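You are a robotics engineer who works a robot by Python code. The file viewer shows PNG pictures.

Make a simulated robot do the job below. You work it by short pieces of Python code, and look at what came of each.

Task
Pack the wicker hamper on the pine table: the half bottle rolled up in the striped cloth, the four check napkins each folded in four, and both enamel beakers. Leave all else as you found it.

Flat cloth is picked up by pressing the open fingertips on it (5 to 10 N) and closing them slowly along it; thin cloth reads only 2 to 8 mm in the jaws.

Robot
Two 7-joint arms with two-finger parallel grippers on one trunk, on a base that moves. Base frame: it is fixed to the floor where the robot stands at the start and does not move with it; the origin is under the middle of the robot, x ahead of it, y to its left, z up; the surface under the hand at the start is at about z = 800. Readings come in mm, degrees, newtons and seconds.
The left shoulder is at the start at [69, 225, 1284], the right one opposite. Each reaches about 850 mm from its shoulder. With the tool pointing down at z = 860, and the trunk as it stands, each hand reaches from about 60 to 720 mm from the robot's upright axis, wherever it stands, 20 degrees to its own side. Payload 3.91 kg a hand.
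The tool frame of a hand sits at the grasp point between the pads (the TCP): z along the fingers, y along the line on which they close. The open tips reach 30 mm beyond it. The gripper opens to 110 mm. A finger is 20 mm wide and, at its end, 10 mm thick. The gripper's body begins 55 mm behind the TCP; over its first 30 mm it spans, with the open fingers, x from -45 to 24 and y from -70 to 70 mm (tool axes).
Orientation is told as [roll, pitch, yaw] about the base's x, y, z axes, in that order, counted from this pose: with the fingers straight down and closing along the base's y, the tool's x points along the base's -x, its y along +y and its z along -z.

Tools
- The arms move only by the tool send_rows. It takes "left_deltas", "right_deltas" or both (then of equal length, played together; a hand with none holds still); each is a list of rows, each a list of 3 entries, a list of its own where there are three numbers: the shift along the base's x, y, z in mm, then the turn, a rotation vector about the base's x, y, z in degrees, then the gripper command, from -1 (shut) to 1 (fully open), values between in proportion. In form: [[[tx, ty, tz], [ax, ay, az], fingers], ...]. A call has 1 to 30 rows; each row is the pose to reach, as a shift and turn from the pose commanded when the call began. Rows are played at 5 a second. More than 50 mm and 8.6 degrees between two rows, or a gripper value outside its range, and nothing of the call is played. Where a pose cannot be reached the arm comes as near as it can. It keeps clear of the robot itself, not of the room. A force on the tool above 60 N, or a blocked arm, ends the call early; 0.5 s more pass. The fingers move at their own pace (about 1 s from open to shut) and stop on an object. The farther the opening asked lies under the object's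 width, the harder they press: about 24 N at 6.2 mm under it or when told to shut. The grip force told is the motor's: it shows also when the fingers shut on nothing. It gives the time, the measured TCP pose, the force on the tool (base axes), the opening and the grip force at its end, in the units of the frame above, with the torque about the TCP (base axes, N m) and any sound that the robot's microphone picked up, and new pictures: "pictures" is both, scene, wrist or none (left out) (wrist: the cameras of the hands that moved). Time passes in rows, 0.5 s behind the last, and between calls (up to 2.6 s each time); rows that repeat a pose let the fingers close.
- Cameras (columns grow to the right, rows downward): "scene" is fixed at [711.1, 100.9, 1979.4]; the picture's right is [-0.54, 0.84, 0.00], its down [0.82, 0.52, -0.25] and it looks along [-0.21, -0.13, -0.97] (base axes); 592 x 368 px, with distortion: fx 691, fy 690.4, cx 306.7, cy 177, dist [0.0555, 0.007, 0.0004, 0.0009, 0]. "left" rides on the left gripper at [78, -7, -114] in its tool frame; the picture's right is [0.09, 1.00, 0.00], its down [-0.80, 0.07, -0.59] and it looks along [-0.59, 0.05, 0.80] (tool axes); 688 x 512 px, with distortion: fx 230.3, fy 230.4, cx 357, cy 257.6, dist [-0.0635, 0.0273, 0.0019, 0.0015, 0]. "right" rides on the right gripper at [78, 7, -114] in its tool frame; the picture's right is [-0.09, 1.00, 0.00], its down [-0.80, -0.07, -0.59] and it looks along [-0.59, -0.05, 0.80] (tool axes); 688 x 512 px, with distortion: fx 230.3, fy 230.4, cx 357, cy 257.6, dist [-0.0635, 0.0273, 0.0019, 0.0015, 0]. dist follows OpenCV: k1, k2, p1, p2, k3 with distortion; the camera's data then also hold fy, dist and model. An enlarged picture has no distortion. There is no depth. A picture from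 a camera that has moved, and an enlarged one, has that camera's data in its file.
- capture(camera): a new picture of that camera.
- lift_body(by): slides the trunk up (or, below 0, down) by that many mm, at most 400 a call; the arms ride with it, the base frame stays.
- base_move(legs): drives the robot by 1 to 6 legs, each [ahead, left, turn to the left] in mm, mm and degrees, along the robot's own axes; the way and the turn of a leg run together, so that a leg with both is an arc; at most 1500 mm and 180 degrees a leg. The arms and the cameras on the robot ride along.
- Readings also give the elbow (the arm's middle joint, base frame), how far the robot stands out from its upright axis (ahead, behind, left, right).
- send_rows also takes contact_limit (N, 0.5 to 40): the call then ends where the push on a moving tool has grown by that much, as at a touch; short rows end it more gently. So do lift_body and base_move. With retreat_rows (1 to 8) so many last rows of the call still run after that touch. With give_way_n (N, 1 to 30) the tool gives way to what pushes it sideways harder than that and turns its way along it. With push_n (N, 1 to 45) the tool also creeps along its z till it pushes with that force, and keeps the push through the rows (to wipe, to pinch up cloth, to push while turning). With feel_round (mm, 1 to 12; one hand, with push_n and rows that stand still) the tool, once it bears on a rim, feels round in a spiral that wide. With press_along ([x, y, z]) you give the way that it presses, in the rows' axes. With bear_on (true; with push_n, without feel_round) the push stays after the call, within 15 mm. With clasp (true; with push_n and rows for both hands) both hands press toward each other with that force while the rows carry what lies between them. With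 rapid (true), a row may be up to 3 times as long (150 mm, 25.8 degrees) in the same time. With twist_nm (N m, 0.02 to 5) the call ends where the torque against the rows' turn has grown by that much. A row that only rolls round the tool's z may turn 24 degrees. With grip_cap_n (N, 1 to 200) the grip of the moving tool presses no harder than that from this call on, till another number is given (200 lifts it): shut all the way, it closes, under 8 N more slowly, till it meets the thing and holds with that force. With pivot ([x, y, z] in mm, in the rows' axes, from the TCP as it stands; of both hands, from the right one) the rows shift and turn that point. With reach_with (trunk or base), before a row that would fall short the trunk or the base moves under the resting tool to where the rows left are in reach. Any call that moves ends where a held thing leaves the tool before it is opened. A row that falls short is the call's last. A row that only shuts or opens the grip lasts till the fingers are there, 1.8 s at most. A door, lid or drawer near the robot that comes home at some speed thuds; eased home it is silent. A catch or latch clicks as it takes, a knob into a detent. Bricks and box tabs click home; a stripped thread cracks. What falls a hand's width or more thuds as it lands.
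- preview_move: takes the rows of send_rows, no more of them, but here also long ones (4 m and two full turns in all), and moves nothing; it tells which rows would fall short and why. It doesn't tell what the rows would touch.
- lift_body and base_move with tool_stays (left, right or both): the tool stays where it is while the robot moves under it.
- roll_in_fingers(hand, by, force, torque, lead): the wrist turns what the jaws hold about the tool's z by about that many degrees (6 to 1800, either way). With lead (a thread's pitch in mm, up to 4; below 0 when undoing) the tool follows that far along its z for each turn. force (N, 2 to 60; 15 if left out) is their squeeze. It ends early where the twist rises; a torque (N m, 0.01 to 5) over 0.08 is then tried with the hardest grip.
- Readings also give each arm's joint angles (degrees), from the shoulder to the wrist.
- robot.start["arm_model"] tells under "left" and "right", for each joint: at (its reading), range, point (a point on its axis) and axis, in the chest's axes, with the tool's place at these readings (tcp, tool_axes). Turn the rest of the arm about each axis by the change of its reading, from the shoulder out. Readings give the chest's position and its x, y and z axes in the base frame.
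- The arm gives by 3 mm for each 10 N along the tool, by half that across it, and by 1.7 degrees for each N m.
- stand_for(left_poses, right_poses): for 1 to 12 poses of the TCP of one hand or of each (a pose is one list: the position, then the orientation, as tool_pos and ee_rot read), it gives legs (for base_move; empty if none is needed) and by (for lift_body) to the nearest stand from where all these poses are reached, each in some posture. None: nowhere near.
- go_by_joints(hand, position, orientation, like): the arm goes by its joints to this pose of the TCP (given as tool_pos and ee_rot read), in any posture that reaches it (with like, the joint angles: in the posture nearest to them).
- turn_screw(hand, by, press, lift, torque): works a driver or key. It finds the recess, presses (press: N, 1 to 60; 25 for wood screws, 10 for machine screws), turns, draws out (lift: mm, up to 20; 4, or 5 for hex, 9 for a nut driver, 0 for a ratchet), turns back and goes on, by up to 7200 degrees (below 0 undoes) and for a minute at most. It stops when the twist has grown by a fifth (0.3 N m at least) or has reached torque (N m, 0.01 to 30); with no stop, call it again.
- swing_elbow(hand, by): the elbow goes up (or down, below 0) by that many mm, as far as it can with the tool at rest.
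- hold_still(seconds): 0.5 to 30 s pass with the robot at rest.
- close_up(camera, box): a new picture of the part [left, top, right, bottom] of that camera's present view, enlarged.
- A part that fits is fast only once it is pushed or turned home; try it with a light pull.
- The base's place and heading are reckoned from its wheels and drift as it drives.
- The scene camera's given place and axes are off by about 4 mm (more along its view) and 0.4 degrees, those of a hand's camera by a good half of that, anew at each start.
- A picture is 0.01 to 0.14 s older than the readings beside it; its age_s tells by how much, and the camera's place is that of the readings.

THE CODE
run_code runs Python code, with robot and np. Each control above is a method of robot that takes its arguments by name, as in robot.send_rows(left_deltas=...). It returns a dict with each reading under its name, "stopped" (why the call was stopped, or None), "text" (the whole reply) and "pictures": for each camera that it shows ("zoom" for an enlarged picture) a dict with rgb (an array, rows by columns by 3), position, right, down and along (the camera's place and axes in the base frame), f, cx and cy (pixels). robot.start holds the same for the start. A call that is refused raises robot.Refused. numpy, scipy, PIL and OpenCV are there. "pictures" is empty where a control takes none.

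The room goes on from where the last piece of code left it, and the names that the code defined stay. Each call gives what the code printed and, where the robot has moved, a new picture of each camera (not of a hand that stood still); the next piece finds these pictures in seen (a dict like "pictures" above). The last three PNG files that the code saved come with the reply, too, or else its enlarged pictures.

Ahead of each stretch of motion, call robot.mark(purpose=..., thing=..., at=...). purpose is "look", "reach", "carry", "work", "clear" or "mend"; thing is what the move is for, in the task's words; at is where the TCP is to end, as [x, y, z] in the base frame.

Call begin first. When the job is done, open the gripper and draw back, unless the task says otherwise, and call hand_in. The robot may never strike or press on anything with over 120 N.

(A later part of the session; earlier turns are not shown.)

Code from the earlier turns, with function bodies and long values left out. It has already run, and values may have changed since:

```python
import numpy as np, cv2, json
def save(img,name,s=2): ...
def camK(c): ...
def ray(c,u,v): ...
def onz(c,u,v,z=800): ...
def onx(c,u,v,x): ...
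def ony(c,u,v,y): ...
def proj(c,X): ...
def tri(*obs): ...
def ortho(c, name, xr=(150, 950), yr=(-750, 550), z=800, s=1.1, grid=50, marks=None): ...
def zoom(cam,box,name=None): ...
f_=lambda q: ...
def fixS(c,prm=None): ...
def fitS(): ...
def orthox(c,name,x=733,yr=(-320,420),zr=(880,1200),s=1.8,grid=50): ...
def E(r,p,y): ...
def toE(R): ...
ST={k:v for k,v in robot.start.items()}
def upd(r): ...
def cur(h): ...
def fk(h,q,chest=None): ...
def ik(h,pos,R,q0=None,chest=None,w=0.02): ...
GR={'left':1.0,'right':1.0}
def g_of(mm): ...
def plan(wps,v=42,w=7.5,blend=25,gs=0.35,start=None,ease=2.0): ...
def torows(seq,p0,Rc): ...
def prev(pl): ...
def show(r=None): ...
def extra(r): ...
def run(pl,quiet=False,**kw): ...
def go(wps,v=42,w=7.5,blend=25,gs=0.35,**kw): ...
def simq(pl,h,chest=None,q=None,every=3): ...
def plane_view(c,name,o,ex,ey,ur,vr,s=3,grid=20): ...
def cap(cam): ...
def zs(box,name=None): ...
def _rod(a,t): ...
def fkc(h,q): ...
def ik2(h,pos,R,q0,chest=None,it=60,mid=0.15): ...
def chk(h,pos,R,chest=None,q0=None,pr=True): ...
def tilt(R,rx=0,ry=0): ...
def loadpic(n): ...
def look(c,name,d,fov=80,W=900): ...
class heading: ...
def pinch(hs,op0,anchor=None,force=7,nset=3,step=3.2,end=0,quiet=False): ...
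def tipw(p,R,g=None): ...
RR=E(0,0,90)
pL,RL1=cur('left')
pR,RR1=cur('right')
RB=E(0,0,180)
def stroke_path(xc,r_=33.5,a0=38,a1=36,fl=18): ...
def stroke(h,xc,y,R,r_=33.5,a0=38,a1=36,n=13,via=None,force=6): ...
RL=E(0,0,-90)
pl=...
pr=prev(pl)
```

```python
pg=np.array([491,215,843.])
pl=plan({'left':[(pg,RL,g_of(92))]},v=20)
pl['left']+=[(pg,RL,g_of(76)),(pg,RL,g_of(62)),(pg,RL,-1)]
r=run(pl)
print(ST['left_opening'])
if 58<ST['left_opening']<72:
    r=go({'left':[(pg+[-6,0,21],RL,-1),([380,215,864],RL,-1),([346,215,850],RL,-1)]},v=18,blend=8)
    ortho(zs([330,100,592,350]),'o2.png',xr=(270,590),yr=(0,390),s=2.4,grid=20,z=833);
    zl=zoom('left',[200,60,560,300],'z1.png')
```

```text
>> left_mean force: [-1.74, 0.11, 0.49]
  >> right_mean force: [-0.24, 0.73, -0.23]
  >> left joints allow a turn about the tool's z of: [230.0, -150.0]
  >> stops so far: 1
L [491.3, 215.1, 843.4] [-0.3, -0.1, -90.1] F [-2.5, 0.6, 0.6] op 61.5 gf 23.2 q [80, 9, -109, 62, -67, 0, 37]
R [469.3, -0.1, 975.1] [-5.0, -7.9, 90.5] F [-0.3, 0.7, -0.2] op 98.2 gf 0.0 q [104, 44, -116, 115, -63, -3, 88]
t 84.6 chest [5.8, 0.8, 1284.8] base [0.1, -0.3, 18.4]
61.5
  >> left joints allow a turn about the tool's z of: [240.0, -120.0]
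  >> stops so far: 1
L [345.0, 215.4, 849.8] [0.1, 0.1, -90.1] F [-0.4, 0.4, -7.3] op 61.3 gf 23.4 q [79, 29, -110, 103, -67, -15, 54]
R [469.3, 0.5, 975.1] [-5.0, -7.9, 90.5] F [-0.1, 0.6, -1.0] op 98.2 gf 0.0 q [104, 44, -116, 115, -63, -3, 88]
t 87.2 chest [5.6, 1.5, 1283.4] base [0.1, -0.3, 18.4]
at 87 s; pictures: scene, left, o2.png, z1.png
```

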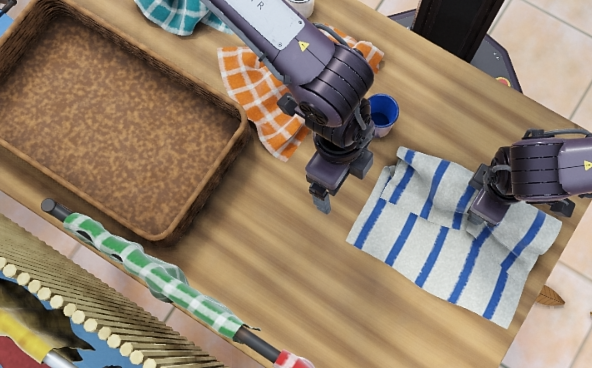

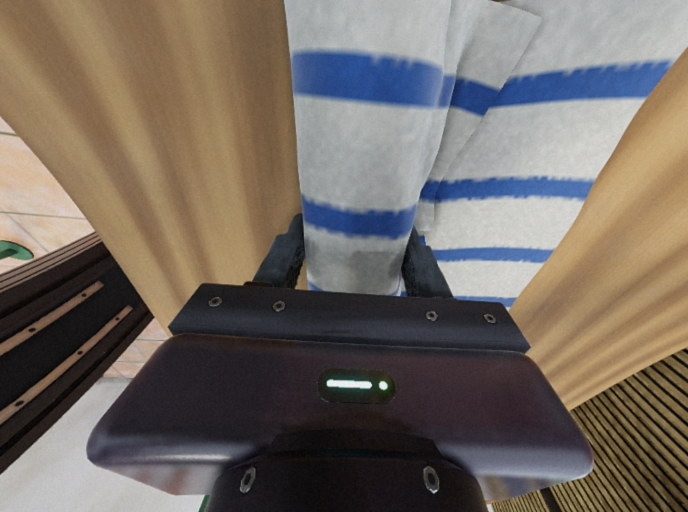

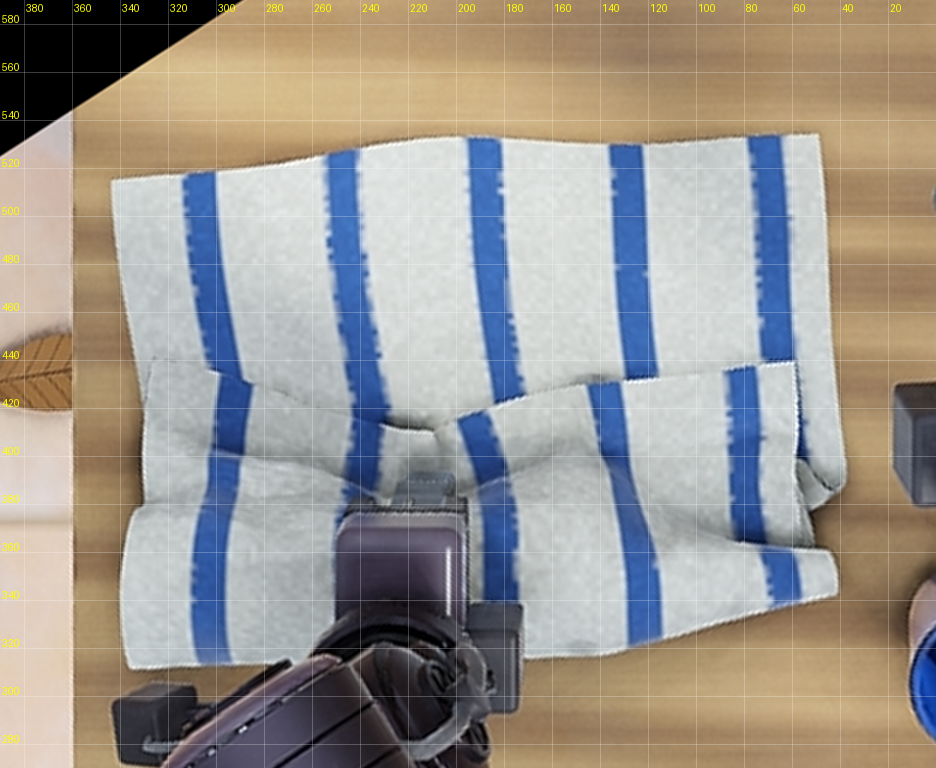

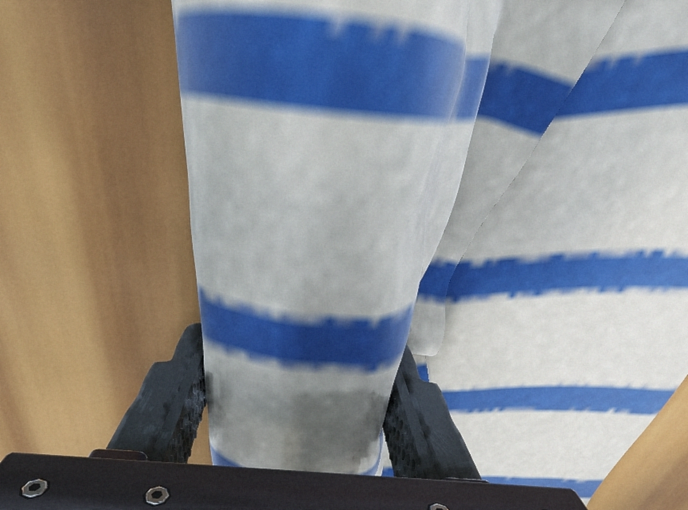

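```python
p,_=cur('left');pd=np.array([346,215,843.])
pl=plan({'left':[(pd,RL,-1)]},v=6);pl['left']+=[(pd,RL,g_of(60)),(pd,RL,g_of(70)),(pd,RL,g_of(84))]
r=run(pl,quiet=True)
r=go({'left':[([346,215,895],RL,g_of(88)),([346,219,915],E(0,0,-110),g_of(86)),([345,229,915],E(0,0,-180),g_of(78))]},blend=8)
zl=zoom('left',[170,100,540,300],'z1.png')
ortho(zs([330,100,592,350]),'o2.png',xr=(270,590),yr=(0,390),s=2.4,grid=20,z=833);
ortho(cap('left'),'o1.png',xr=(270,590),yr=(0,390),s=2.4,grid=20,z=833);
```

```text
>> left_mean force: [-0.7, 1.07, 0.86]
  >> right_mean force: [-0.03, 0.56, -0.17]
  >> left joints allow a turn about the tool's z of: [240.0, -130.0]
  >> stops so far: 1
  >> left joints allow a turn about the tool's z of: [150.0, -210.0]
  >> stops so far: 1
L [344.9, 229.5, 915.1] [0.1, -0.2, 179.8] F [1.3, 0.4, 0.4] op 78.3 gf 0.1 q [95, 31, -116, 111, -66, -5, -30]
R [469.1, 0.4, 975.2] [-5.0, -7.9, 90.5] F [0.2, 0.8, -1.1] op 98.2 gf 0.0 q [104, 44, -116, 115, -63, -3, 88]
t 92.3 chest [5.0, 1.2, 1285.0] base [0.1, -0.3, 18.4]
at 92 s; pictures: scene, left, z1.png, o2.png, o1.png
```

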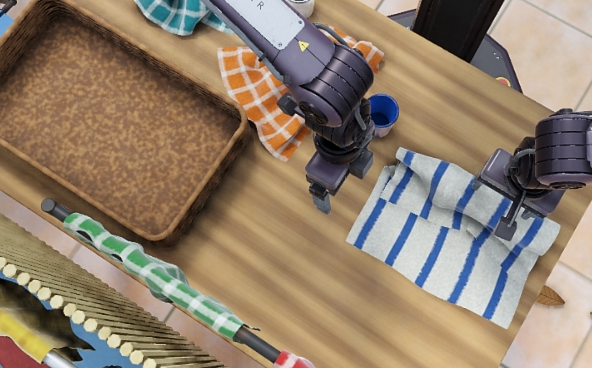

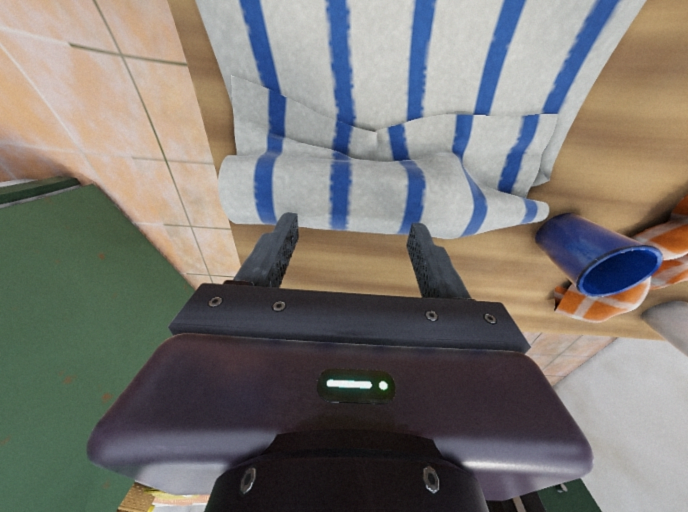

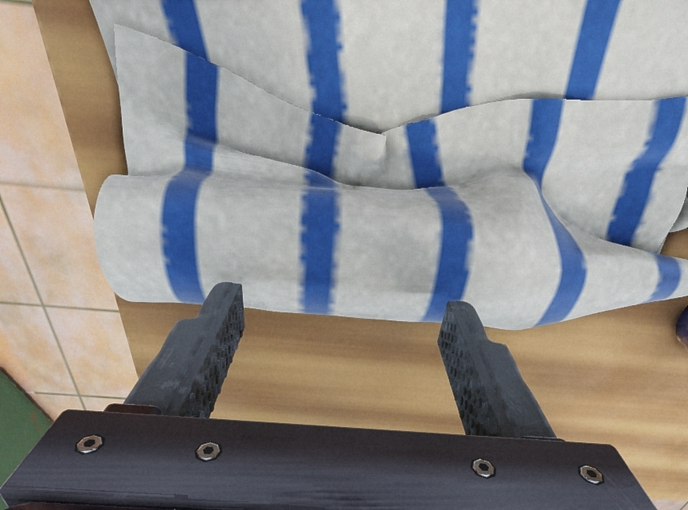

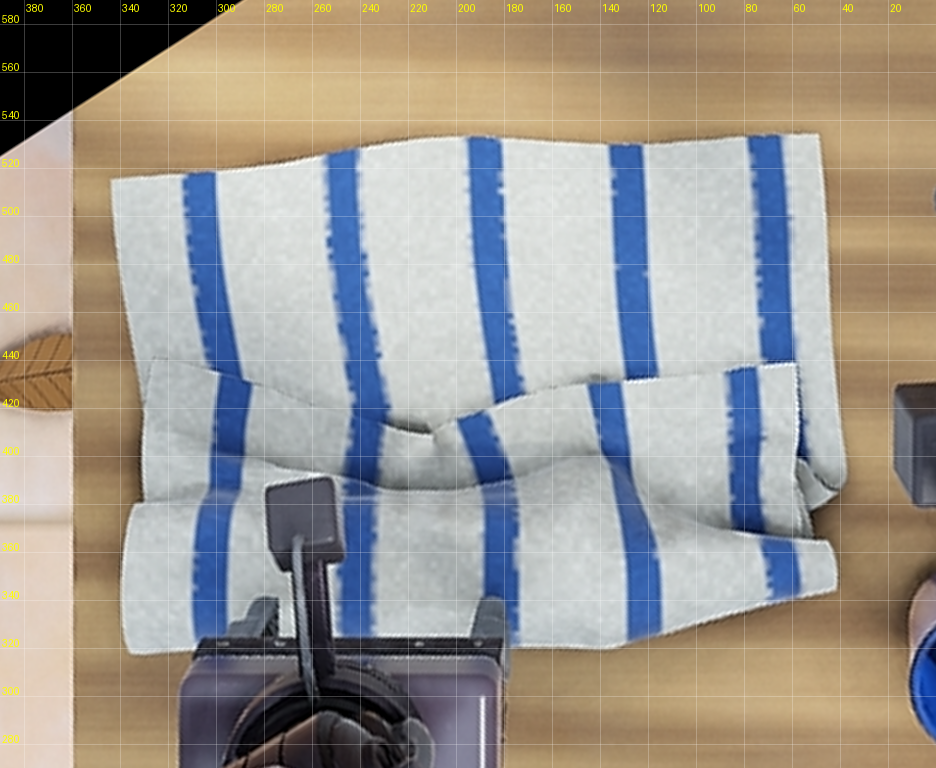

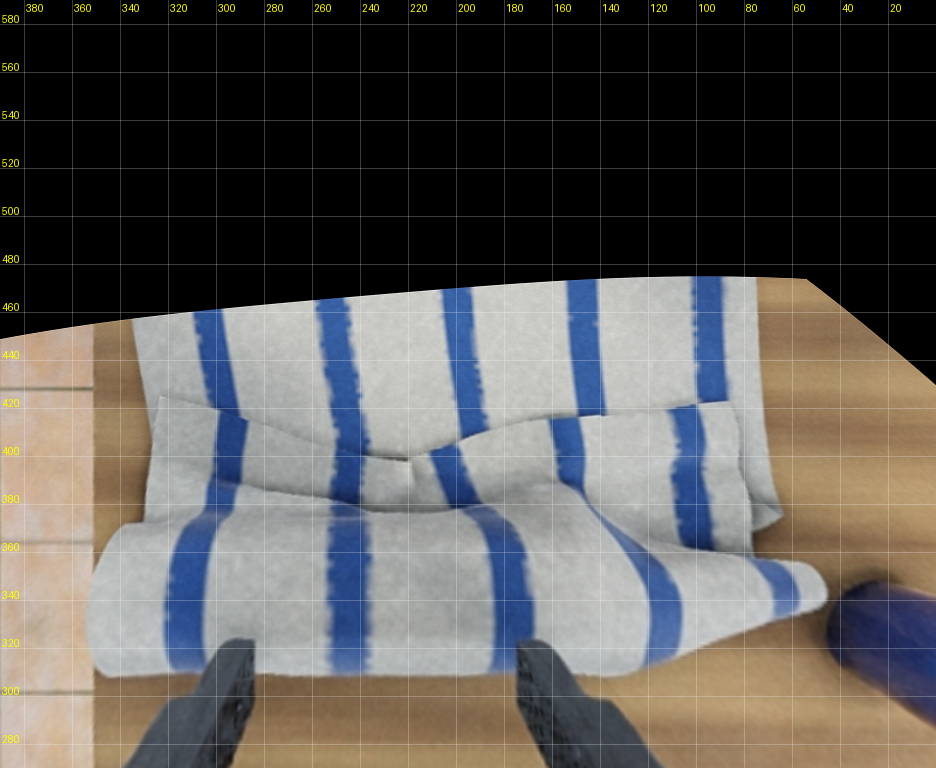

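```python
def stroke_path(xc,r_=33,a0=0,s0=0,a1=60,fl=18):
    pts_=[]
    if a0>0:
        for ph in np.linspace(-a0,0,15): pts_.append((xc+r_*np.radians(ph+a0)+r_*np.sin(np.radians(ph))-fl/2,800+r_+r_*np.cos(np.radians(ph))))
        x1=xc+r_*np.radians(a0)+fl
    else:
        pts_.append((xc+s0,800+2*r_));x1=xc+fl/2-s0
    for ph in np.linspace(0,a1,25): pts_.append((x1+r_*np.radians(ph)+r_*np.sin(np.radians(ph))+fl/2,800+r_+r_*np.cos(np.radians(ph))))
    return np.array(pts_),x1+r_*np.radians(a1)
def stroke(h,xc,y,R,r_=33,a0=0,s0=0,a1=60,n=12,via=None,force=5):
    pp,xe=stroke_path(xc,r_,a0,s0,a1)
    st=tipw([pp[0,0],y,pp[0,1]+1.5],R)
    go({h:(via or [])+[(st[0]+[0,0,12],R,None),st]},v=20,blend=6,quiet=True)
    print('at start',ST[h+'_tool_pos'],ST[h+'_force'])
    p,Rc=cur(h);g=GR[h]
    s=np.linspace(0,1,n+1)[1:];s=0.65*s+0.35*(1-np.cos(np.pi*s))/2
    xs=pp[0,0]+s*(pp[-1,0]-pp[0,0]);zs_=np.interp(xs,pp[:,0],pp[:,1])
    seq=[(p+[0,0,-2],Rc,g)]*3+[(p+[x-pp[0,0],0,z-pp[0,1]-2],Rc,g) for x,z in zip(xs,zs_)]
    r=run({h:seq},push_n=force);print('expected axis',round(xe,1),'tip z',round(pp[-1,1]+30,1))
    return xe
def rollview():
    zoom('left',[170,100,540,300],'z1.png')
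    ortho(zs([330,100,592,350]),'o2.png',xr=(310,630),yr=(0,390),s=2.4,grid=20,z=833)
robot.mark(purpose='work',thing='half bottle in the striped cloth',at=[428,229,878])
xe=stroke('left',348,229,RB,r_=32,s0=-1)
rollview()
```

```text
>> left joints allow a turn about the tool's z of: [150.0, -210.0]
  >> stops so far: 1
at start [347.3, 228.2, 895.4] [-0.2, -1.1, 1.7]
  >> left joints allow a turn about the tool's z of: [150.0, -220.0]
  >> stops so far: 1
L [428.8, 228.6, 864.2] [0.1, -0.2, 180.0] F [-0.7, 1.5, -0.4] op 78.3 gf 0.0 q [88, 20, -117, 86, -62, 0, -41]
R [469.2, 0.2, 975.1] [-5.0, -7.9, 90.5] F [-0.5, 1.0, -1.6] op 98.2 gf 0.0 q [104, 44, -116, 115, -63, -3, 88]
t 96.8 chest [5.6, 1.0, 1285.0] base [0.1, -0.3, 18.4]
expected axis 391.5 tip z 878.0
at 97 s; pictures: scene, left, z1.png, o2.png
```

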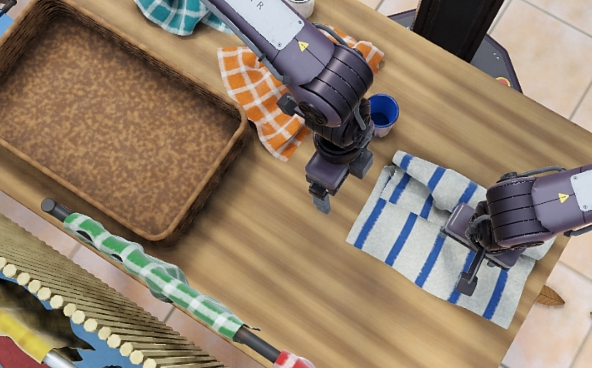

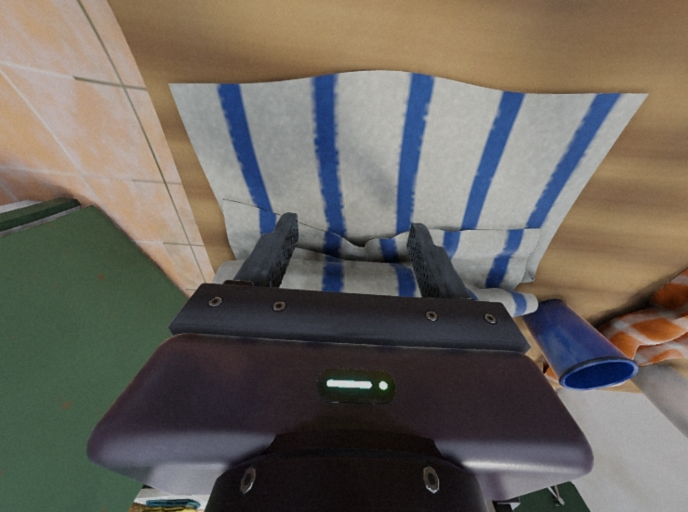

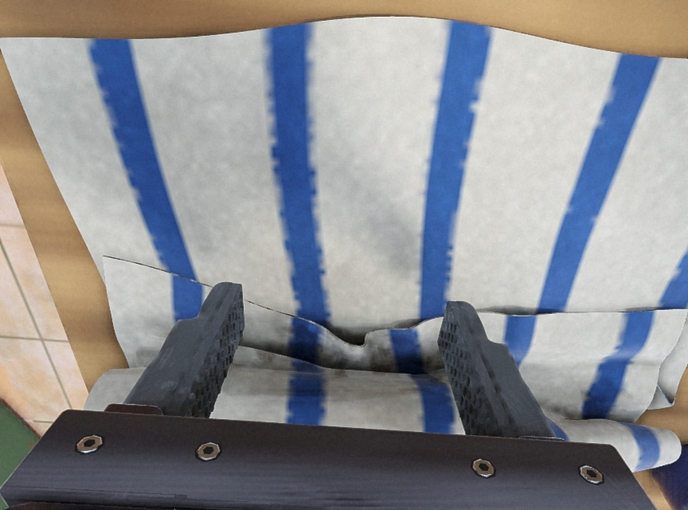

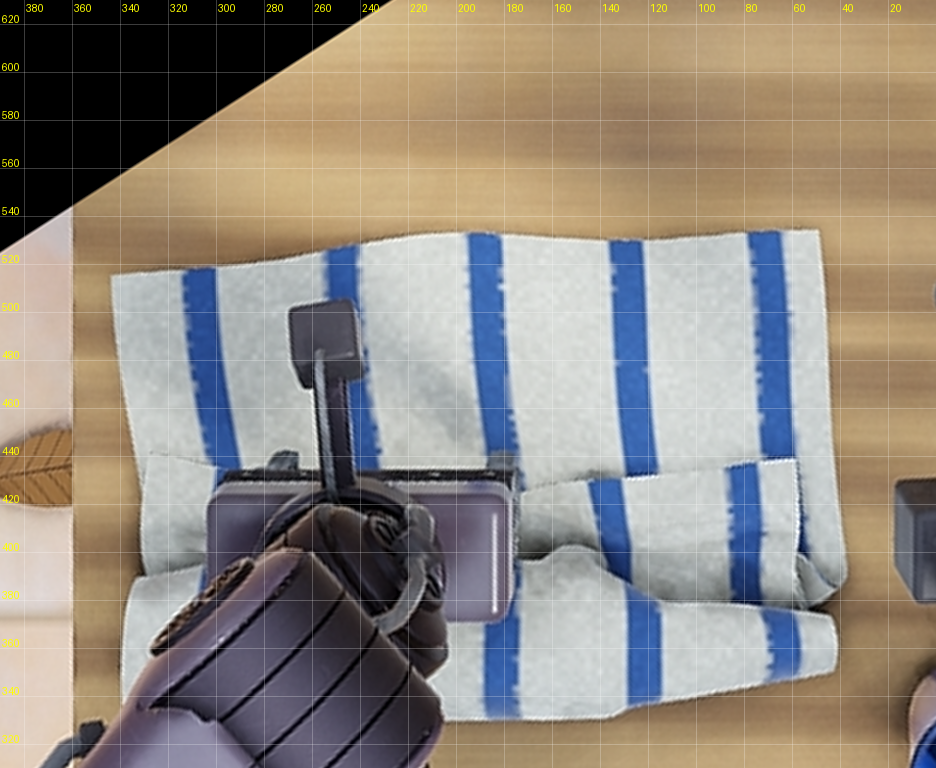

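```python
def rp(xc,th,d,op,zc=831.5,y=219,R=None):
    Rr_=tilt(RL if R is None else R,0,th);zt=Rr_.as_matrix()[:,2]
    return (np.array([xc,y,zc])+(d-30)*zt,Rr_,None if op is None else (-1 if op==0 else g_of(op)))
for xc,th in((360,-30),(395,30),(430,30),(430,22)): chk('left',*rp(xc,th,5,0)[:2],q0=[85,20,-115,90,-65,0,45])
robot.mark(purpose='reach',thing='half bottle in the striped cloth',at=[float(x) for x in rp(360,-30,5,0)[0]])
pl=plan({'left':[([428,229,905],E(0,0,-172),g_of(82)),([365,221,918],tilt(E(0,0,-105),0,-15),g_of(90)),rp(360,-30,-38,90),rp(360,-30,-10,84)]},blend=10)
pr=prev(pl)
if 'every row' in pr['text']:
    r=run(pl);zoom('left',[200,60,560,300],'z1.png')
    ortho(zs([330,100,592,350]),'o2.png',xr=(290,590),yr=(0,390),s=2.4,grid=20,z=833)
```

```text
l [348. 219. 853.] [ 30.   0. -90.] [  60.   49. -102.  119.  -33.  -52.   23.] err 0.0 0.0 margin 25 elbow [ 103.  495. 1173.]
l [408. 219. 853.] [-30.   0. -90.] [  84.   -8. -136.   47.  -77.   43.   33.] err 0.0 0.0 margin 7 elbow [ 292.  277. 1239.]
l [442. 219. 853.] [-30.   0. -90.] [  78.  -17. -146.   27.  -81.   55.   23.] err 10.6 2.4 margin 1 elbow [ 289.  227. 1211.]
l [439. 219. 855.] [-22.   0. -90.] [  84.   -5. -129.   48.  -75.   33.   34.] err 0.0 0.0 margin 9 elbow [ 290.  291. 1241.]
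every row is in reach
  >> left joints allow a turn about the tool's z of: [230.0, -300.0]
  >> stops so far: 1
L [339.6, 218.6, 865.9] [29.8, 0.0, -89.8] F [-0.8, 0.3, 1.8] op 84.3 gf 0.0 q [73, 46, -115, 122, -35, -51, 35]
R [468.9, 0.7, 975.3] [-5.0, -7.9, 90.5] F [0.6, 0.1, 0.3] op 98.2 gf 0.0 q [104, 44, -116, 115, -63, -3, 88]
t 101.1 chest [4.4, 1.4, 1284.4] base [0.1, -0.3, 18.4]
at 101 s; pictures: scene, left, z1.png, o2.png
```

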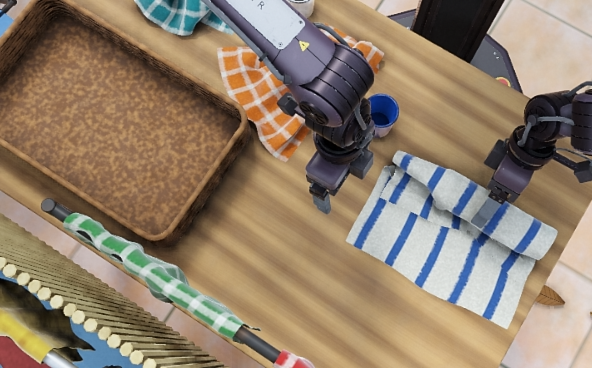

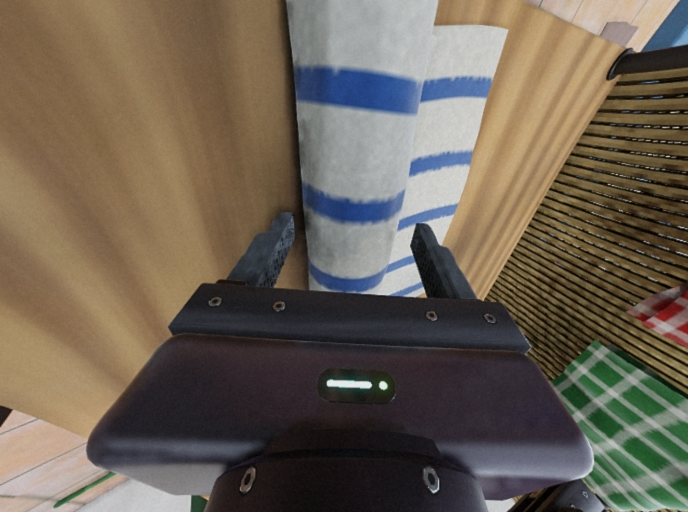

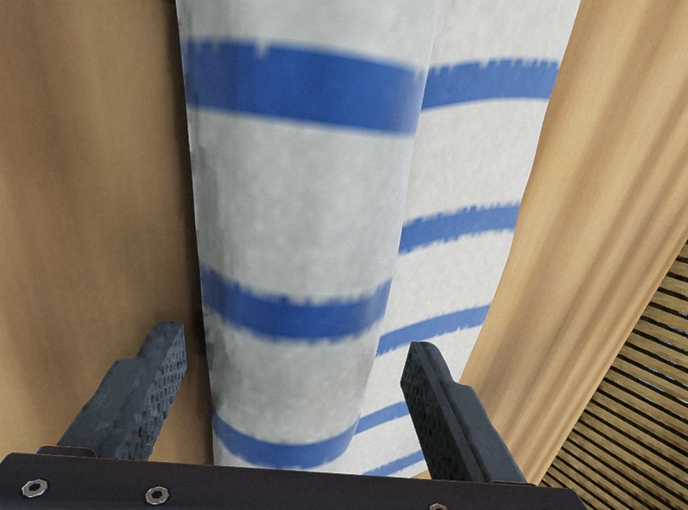

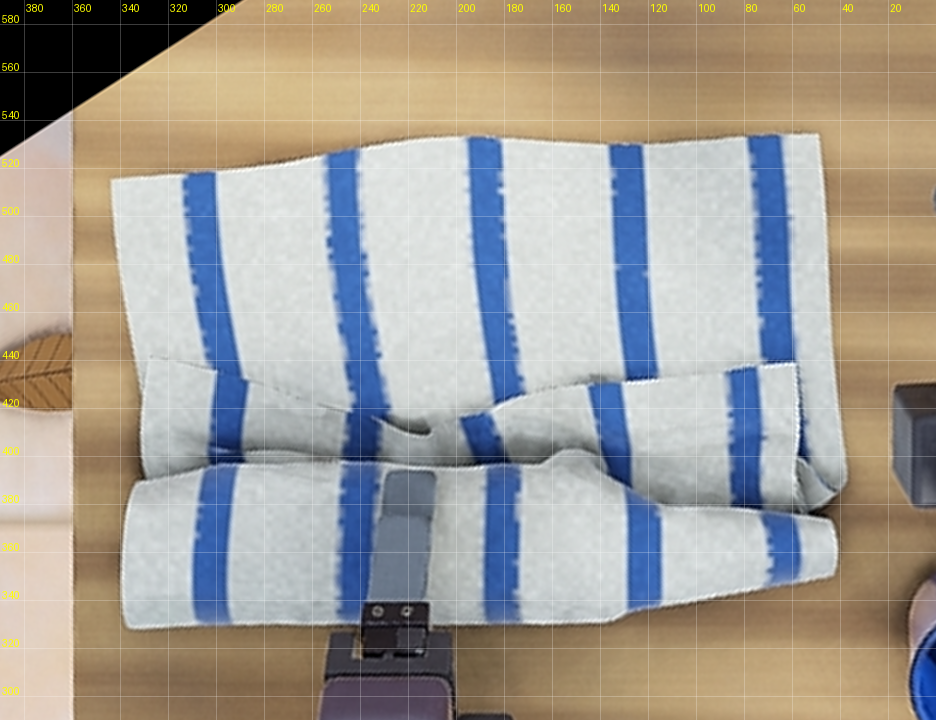

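```python
def gripturn(xc,xe,th0=-30,th1=30,zc=831.5,ze=834,y=219,opmin=57):
    a=rp(xc,th0,5,76,zc,y)
    pl=plan({'left':[a]},v=10);pl['left']+=[(a[0],a[1],g_of(64)),(a[0],a[1],-1)]
    r=run(pl,quiet=True);print('grip',ST['left_opening'],ST['left_gripper_force'],ST['left_force'])
    if r['stopped'] or ST['left_opening']<opmin: show();return False
    n=11;s=np.linspace(0,1,n+1)[1:];s=0.6*s+0.4*(1-np.cos(np.pi*s))/2
    seq=[rp(xc+(xe-xc)*u,th0+(th1-th0)*u,5,0,zc+(ze-zc)*min(1,u*2)+1.5*np.sin(np.pi*u),y) for u in s]
    r=run({'left':seq});return not r['stopped']
robot.mark(purpose='work',thing='half bottle in the striped cloth',at=[float(x) for x in rp(394,30,5,0)[0]])
ok=gripturn(360,394)
zoom('left',[200,60,560,300],'z1.png')
ortho(zs([330,100,592,350]),'o2.png',xr=(290,590),yr=(0,390),s=2.4,grid=20,z=833);
```

```text
>> left_mean force: [-2.25, -0.44, 2.46]
  >> right_mean force: [0.55, 0.0, 0.14]
  >> left joints allow a turn about the tool's z of: [230.0, -290.0]
  >> stops so far: 1
grip 61.3 23.9 [-2.8, -0.2, 3.3]
  >> left joints allow a turn about the tool's z of: [210.0, -140.0]
  >> stops so far: 1
L [408.4, 218.1, 856.2] [-29.8, -0.2, -90.0] F [-1.0, 0.5, -4.6] op 61.4 gf 23.4 q [82, -5, -127, 47, -83, 35, 29]
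R [469.4, -0.2, 975.1] [-5.0, -7.9, 90.5] F [-0.8, 1.3, -0.7] op 98.2 gf 0.0 q [104, 44, -116, 115, -63, -3, 88]
t 111.1 chest [6.1, 0.3, 1285.2] base [0.1, -0.3, 18.4]
at 111 s; pictures: scene, left, z1.png, o2.png
```

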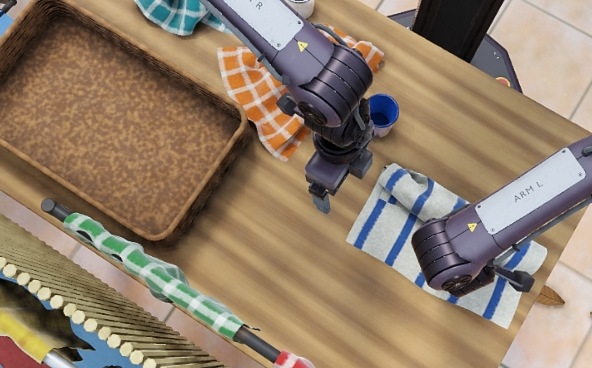

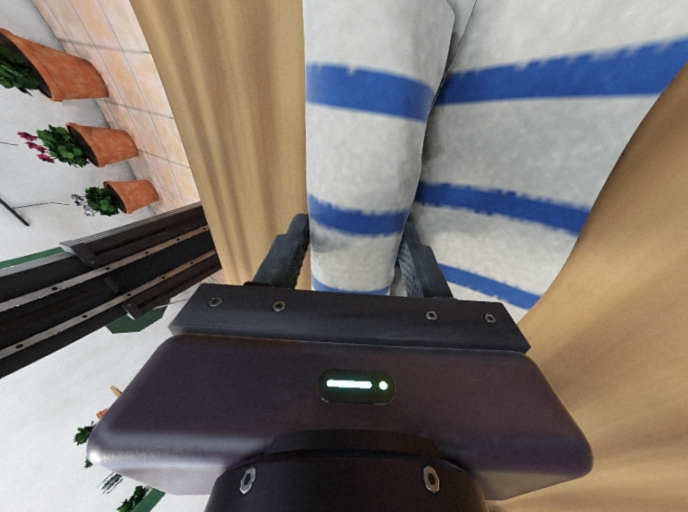

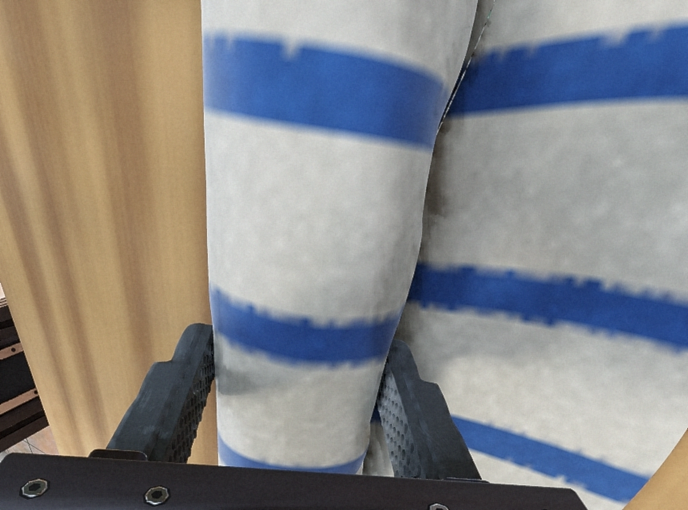

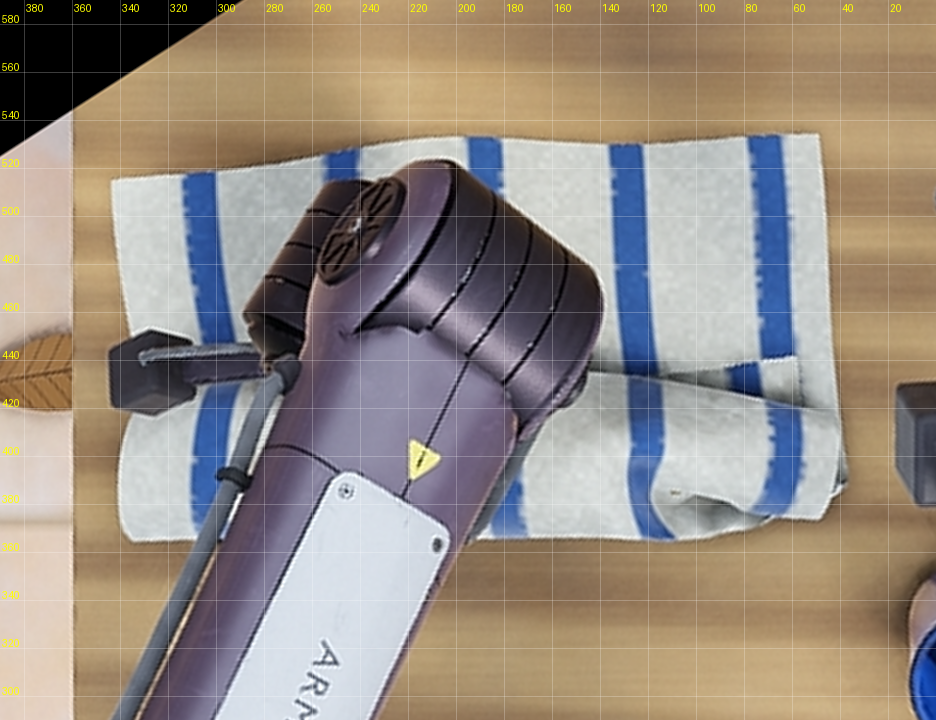

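```python
def regrip(xc,zc=832.5,th1=30,th0=-30,y=219):
    a=rp(xc,th1,5,0,zc,y)
    seq=[a,(a[0],a[1],g_of(66)),(a[0],a[1],g_of(74))]
    pl=plan({'left':[rp(xc,th1-4,-8,82,zc,y),rp(xc,0,-18,92,zc,y),rp(xc,th0+3,-10,86,zc,y),rp(xc,th0,-6,82,zc,y)]},v=20,blend=4,start={'left':seq[-1]})
    return run({'left':seq+pl['left']},quiet=True)
r=regrip(394)
zoom('left',[200,60,560,300],'z1.png')
ortho(zs([330,100,592,350]),'o2.png',xr=(290,590),yr=(0,390),s=2.4,grid=20,z=833);
```

```text
>> left joints allow a turn about the tool's z of: [230.0, -290.0]
  >> stops so far: 1
at 115 s; pictures: scene, left, z1.png, o2.png
```

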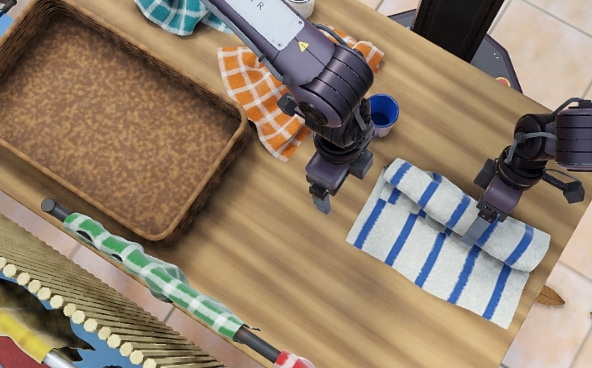

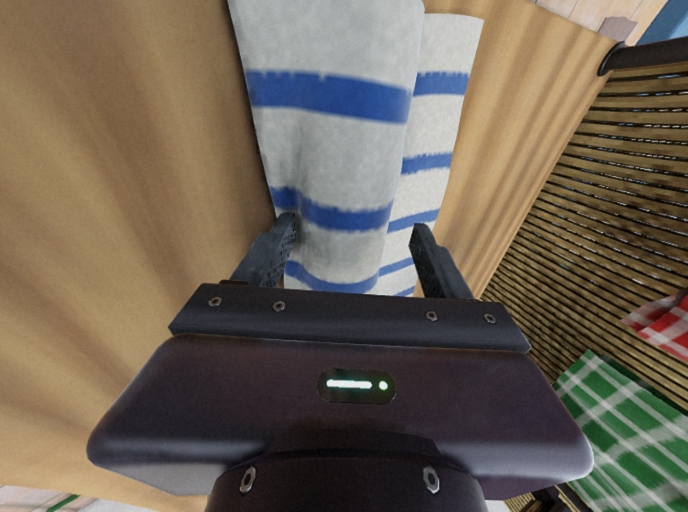

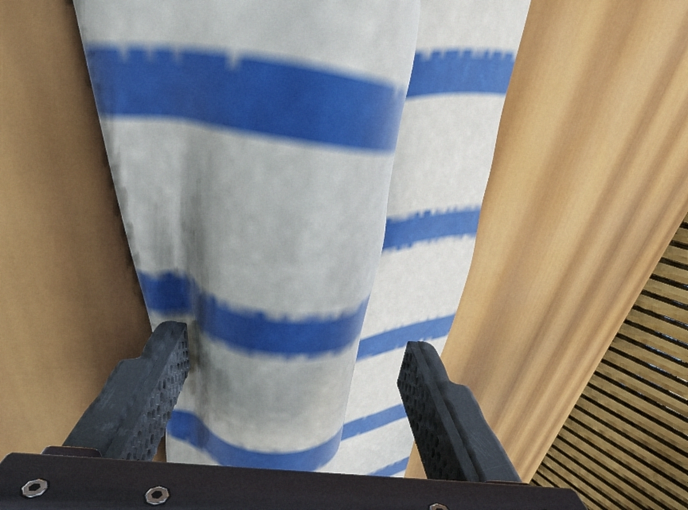

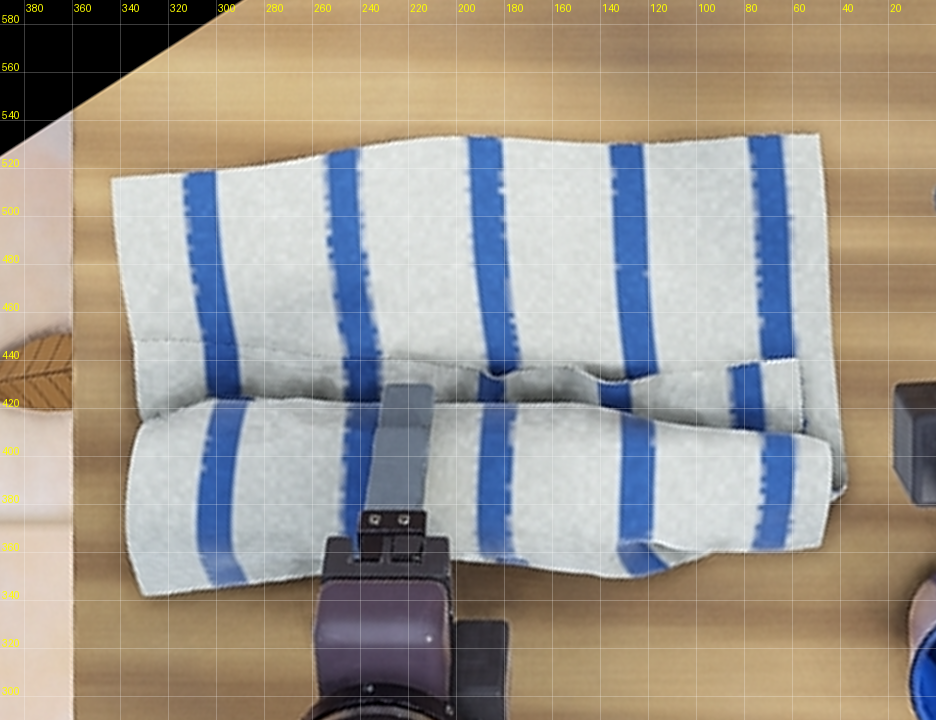

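```python
xc=389;a=rp(xc,-31,5,78)
pl=plan({'left':[a]},v=10);pl['left']+=[(a[0],a[1],g_of(64)),(a[0],a[1],-1)]
r=run(pl,quiet=True);print('grip',ST['left_opening'],ST['left_gripper_force'],ST['left_force'])
if not r['stopped'] and ST['left_opening']>57:
    r=go({'left':[rp(xc-4,-31,5,0,836),rp(305,-31,5,0,836),rp(298,-31,5,0,832)]},v=20,blend=4)
    zoom('left',[200,60,560,300],'z1.png')
    ortho(zs([330,80,592,330]),'o2.png',xr=(230,530),yr=(0,390),s=2.4,grid=20,z=833);
```

```text
>> left_mean force: [-1.36, 0.52, 1.0]
  >> right_mean force: [-0.32, 1.73, -0.57]
  >> left joints allow a turn about the tool's z of: [230.0, -290.0]
  >> stops so far: 1
grip 61.2 24.0 [-1.3, 2.1, 0.4]
  >> left joints allow a turn about the tool's z of: [210.0, -290.0]
  >> stops so far: 1
L [285.6, 219.3, 853.6] [30.7, -0.2, -89.6] F [-0.2, -0.2, -5.0] op 61.2 gf 24.1 q [73, 52, -127, 129, -15, -57, 21]
R [469.4, 1.1, 974.4] [-5.0, -7.8, 90.5] F [-0.6, 1.6, -0.2] op 98.2 gf 0.1 q [104, 44, -116, 115, -63, -3, 88]
t 119.2 chest [4.7, 1.9, 1283.3] base [0.1, -0.3, 18.4]
at 119 s; pictures: scene, left, z1.png, o2.png
```

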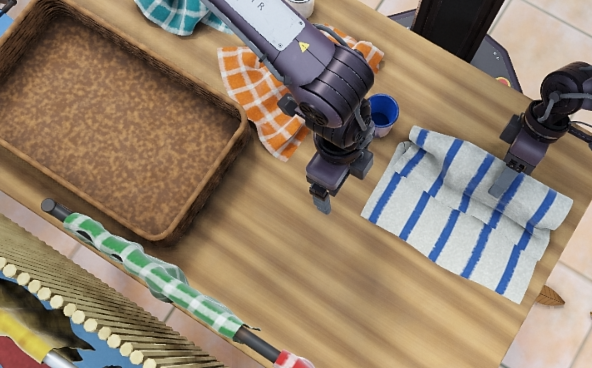

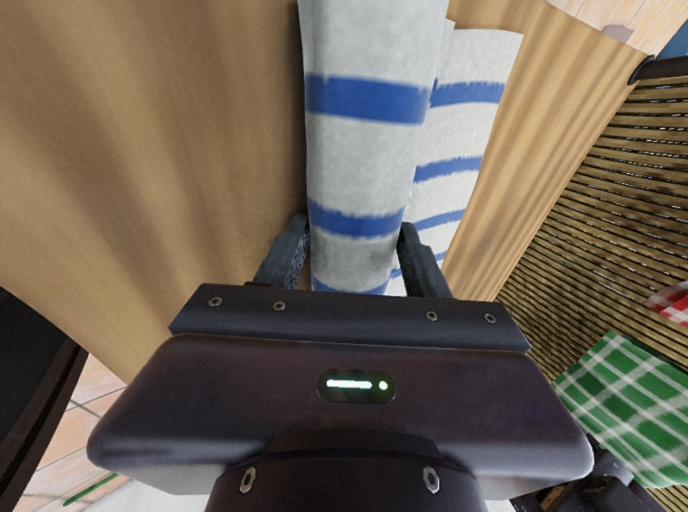

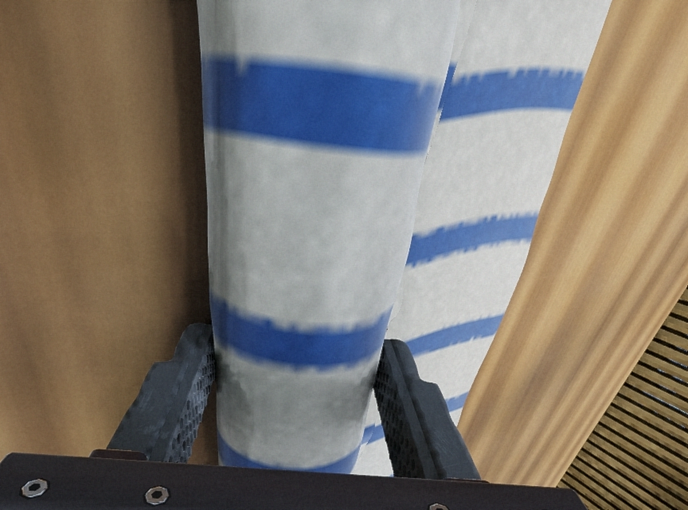

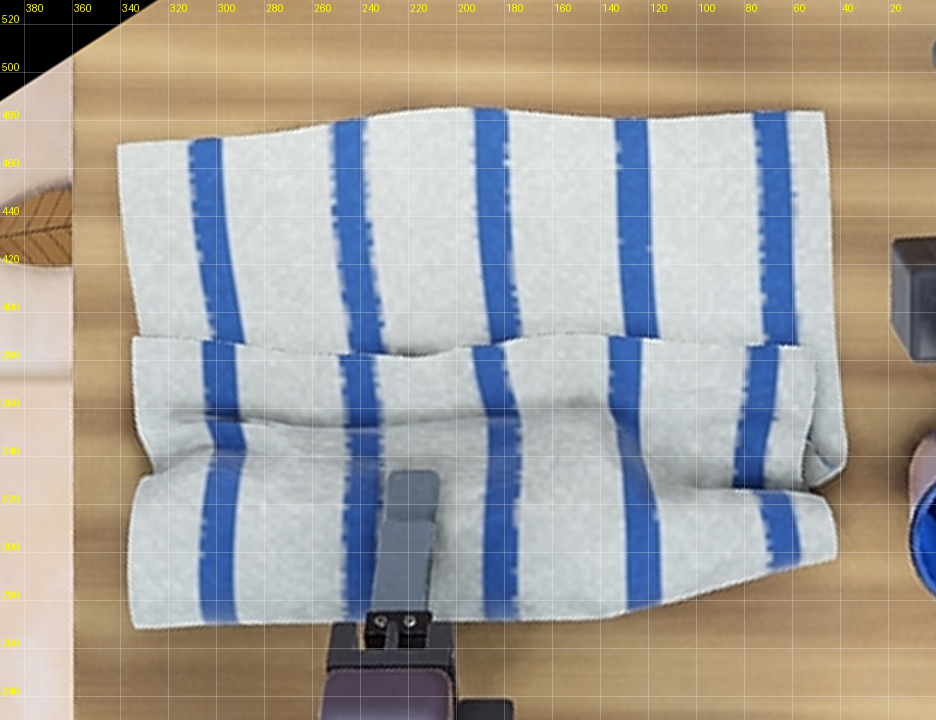

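```python
RRt=tilt(E(0,0,90),25)
def rr(xc,th,d,op,zc=832.5,y=168): return rp(xc,th,d,op,zc,y,RRt)
def ease(n):
    s=np.linspace(0,1,n+1)[1:];return 0.6*s+0.4*(1-np.cos(np.pi*s))/2
# left stroke 1 while the right hand comes in behind it
Ls=[rp(298+35*u,-31+61*u,5,0,831.5+1.0*u) for u in ease(12)]
plR=plan({'right':[([380,70,945],tilt(RRt,0,-12),g_of(94)),rr(333,-25,-60,92)]},v=25)['right']
n=max(len(Ls),len(plR));pad=lambda s,n:s+[s[-1]]*(n-len(s))
pl={'left':pad(Ls,n),'right':pad(plR,n)}
pl2=plan({'right':[rr(333,-25,-12,86),rr(333,-25,4,76)]},v=18,start={'right':pl['right'][-1]})
full={'left':pad(pl['left'],n+len(pl2['right'])),'right':pl['right']+pl2['right']}
print(n,len(full['left']));pr=prev(full)
for a in (rr(333,-25,4,0),rr(361,25,4,0),rr(425,25,4,0)): chk('right',a[0],a[1],q0=ST['right_joint angles'])
```

```text
12 18
every row is in reach
r [323. 157. 854.] [-27. -23. 101.] [  63.   23. -109.  112.  -34.  -60.   72.] err 0.0 0.0 margin 32 elbow [ 404. -206. 1147.]
r [371. 157. 854.] [ 27. -23.  79.] [ 68.  26. -99.  87. -51.  10.  82.] err 0.0 0.0 margin 33 elbow [ 416. -217. 1175.]
r [435. 157. 854.] [ 27. -23.  79.] [  71.   22. -100.   74.  -53.   19.   76.] err 0.0 0.0 margin 31 elbow [ 422. -196. 1187.]
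at 119 s; pictures: scene
```

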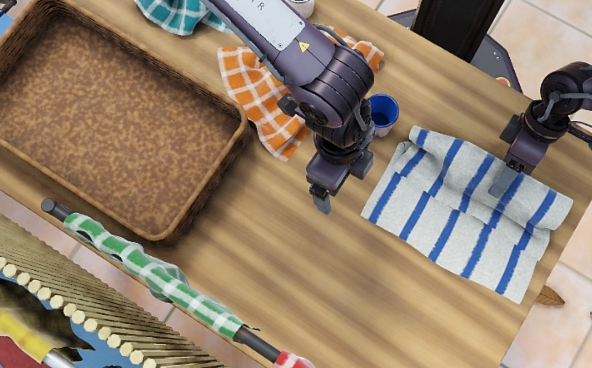

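```python
RRt=tilt(E(0,0,90),22)
plR=plan({'right':[([380,75,950],tilt(RRt,0,-12),g_of(94)),rr(333,-25,-60,92)]},v=25)['right']
n=max(len(Ls),len(plR))
pl={'left':pad(Ls,n),'right':pad(plR,n)}
pl2=plan({'right':[rr(333,-25,-12,86),rr(333,-25,4,78)]},v=18,start={'right':pl['right'][-1]})['right']
a=pl2[-1];pl2+=[(a[0],a[1],g_of(64)),(a[0],a[1],-1)]
full={'left':pad(pl['left'],n+len(pl2)),'right':pl['right']+pl2}
robot.mark(purpose='work',thing='half bottle in the striped cloth',at=[float(x) for x in Ls[-1][0]])
r=run(full)
zoom('right',[200,60,560,300],'z1.png')
ortho(zs([330,80,592,330]),'o2.png',xr=(230,530),yr=(0,390),s=2.4,grid=20,z=833);
```

```text
>> left_mean force: [2.36, 0.66, -7.57]
  >> right_mean force: [-0.61, 2.07, 0.13]
  >> left joints allow a turn about the tool's z of: [230.0, -130.0]
  >> right joints allow a turn about the tool's z of: [260.0, -90.0]
  >> stops so far: 1
L [345.8, 219.0, 854.4] [-29.4, -0.2, -90.2] F [2.9, 0.6, -7.4] op 61.4 gf 23.7 q [85, 8, -123, 73, -76, 26, 44]
R [322.6, 158.3, 854.9] [-26.8, -19.6, 99.8] F [-1.0, 2.0, 0.2] op 61.0 gf 23.4 q [80, 6, -123, 110, -48, -52, 106]
t 124.8 chest [5.4, 2.3, 1287.0] base [0.1, -0.3, 18.4]
at 125 s; pictures: scene, right, left, z1.png, o2.png
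```

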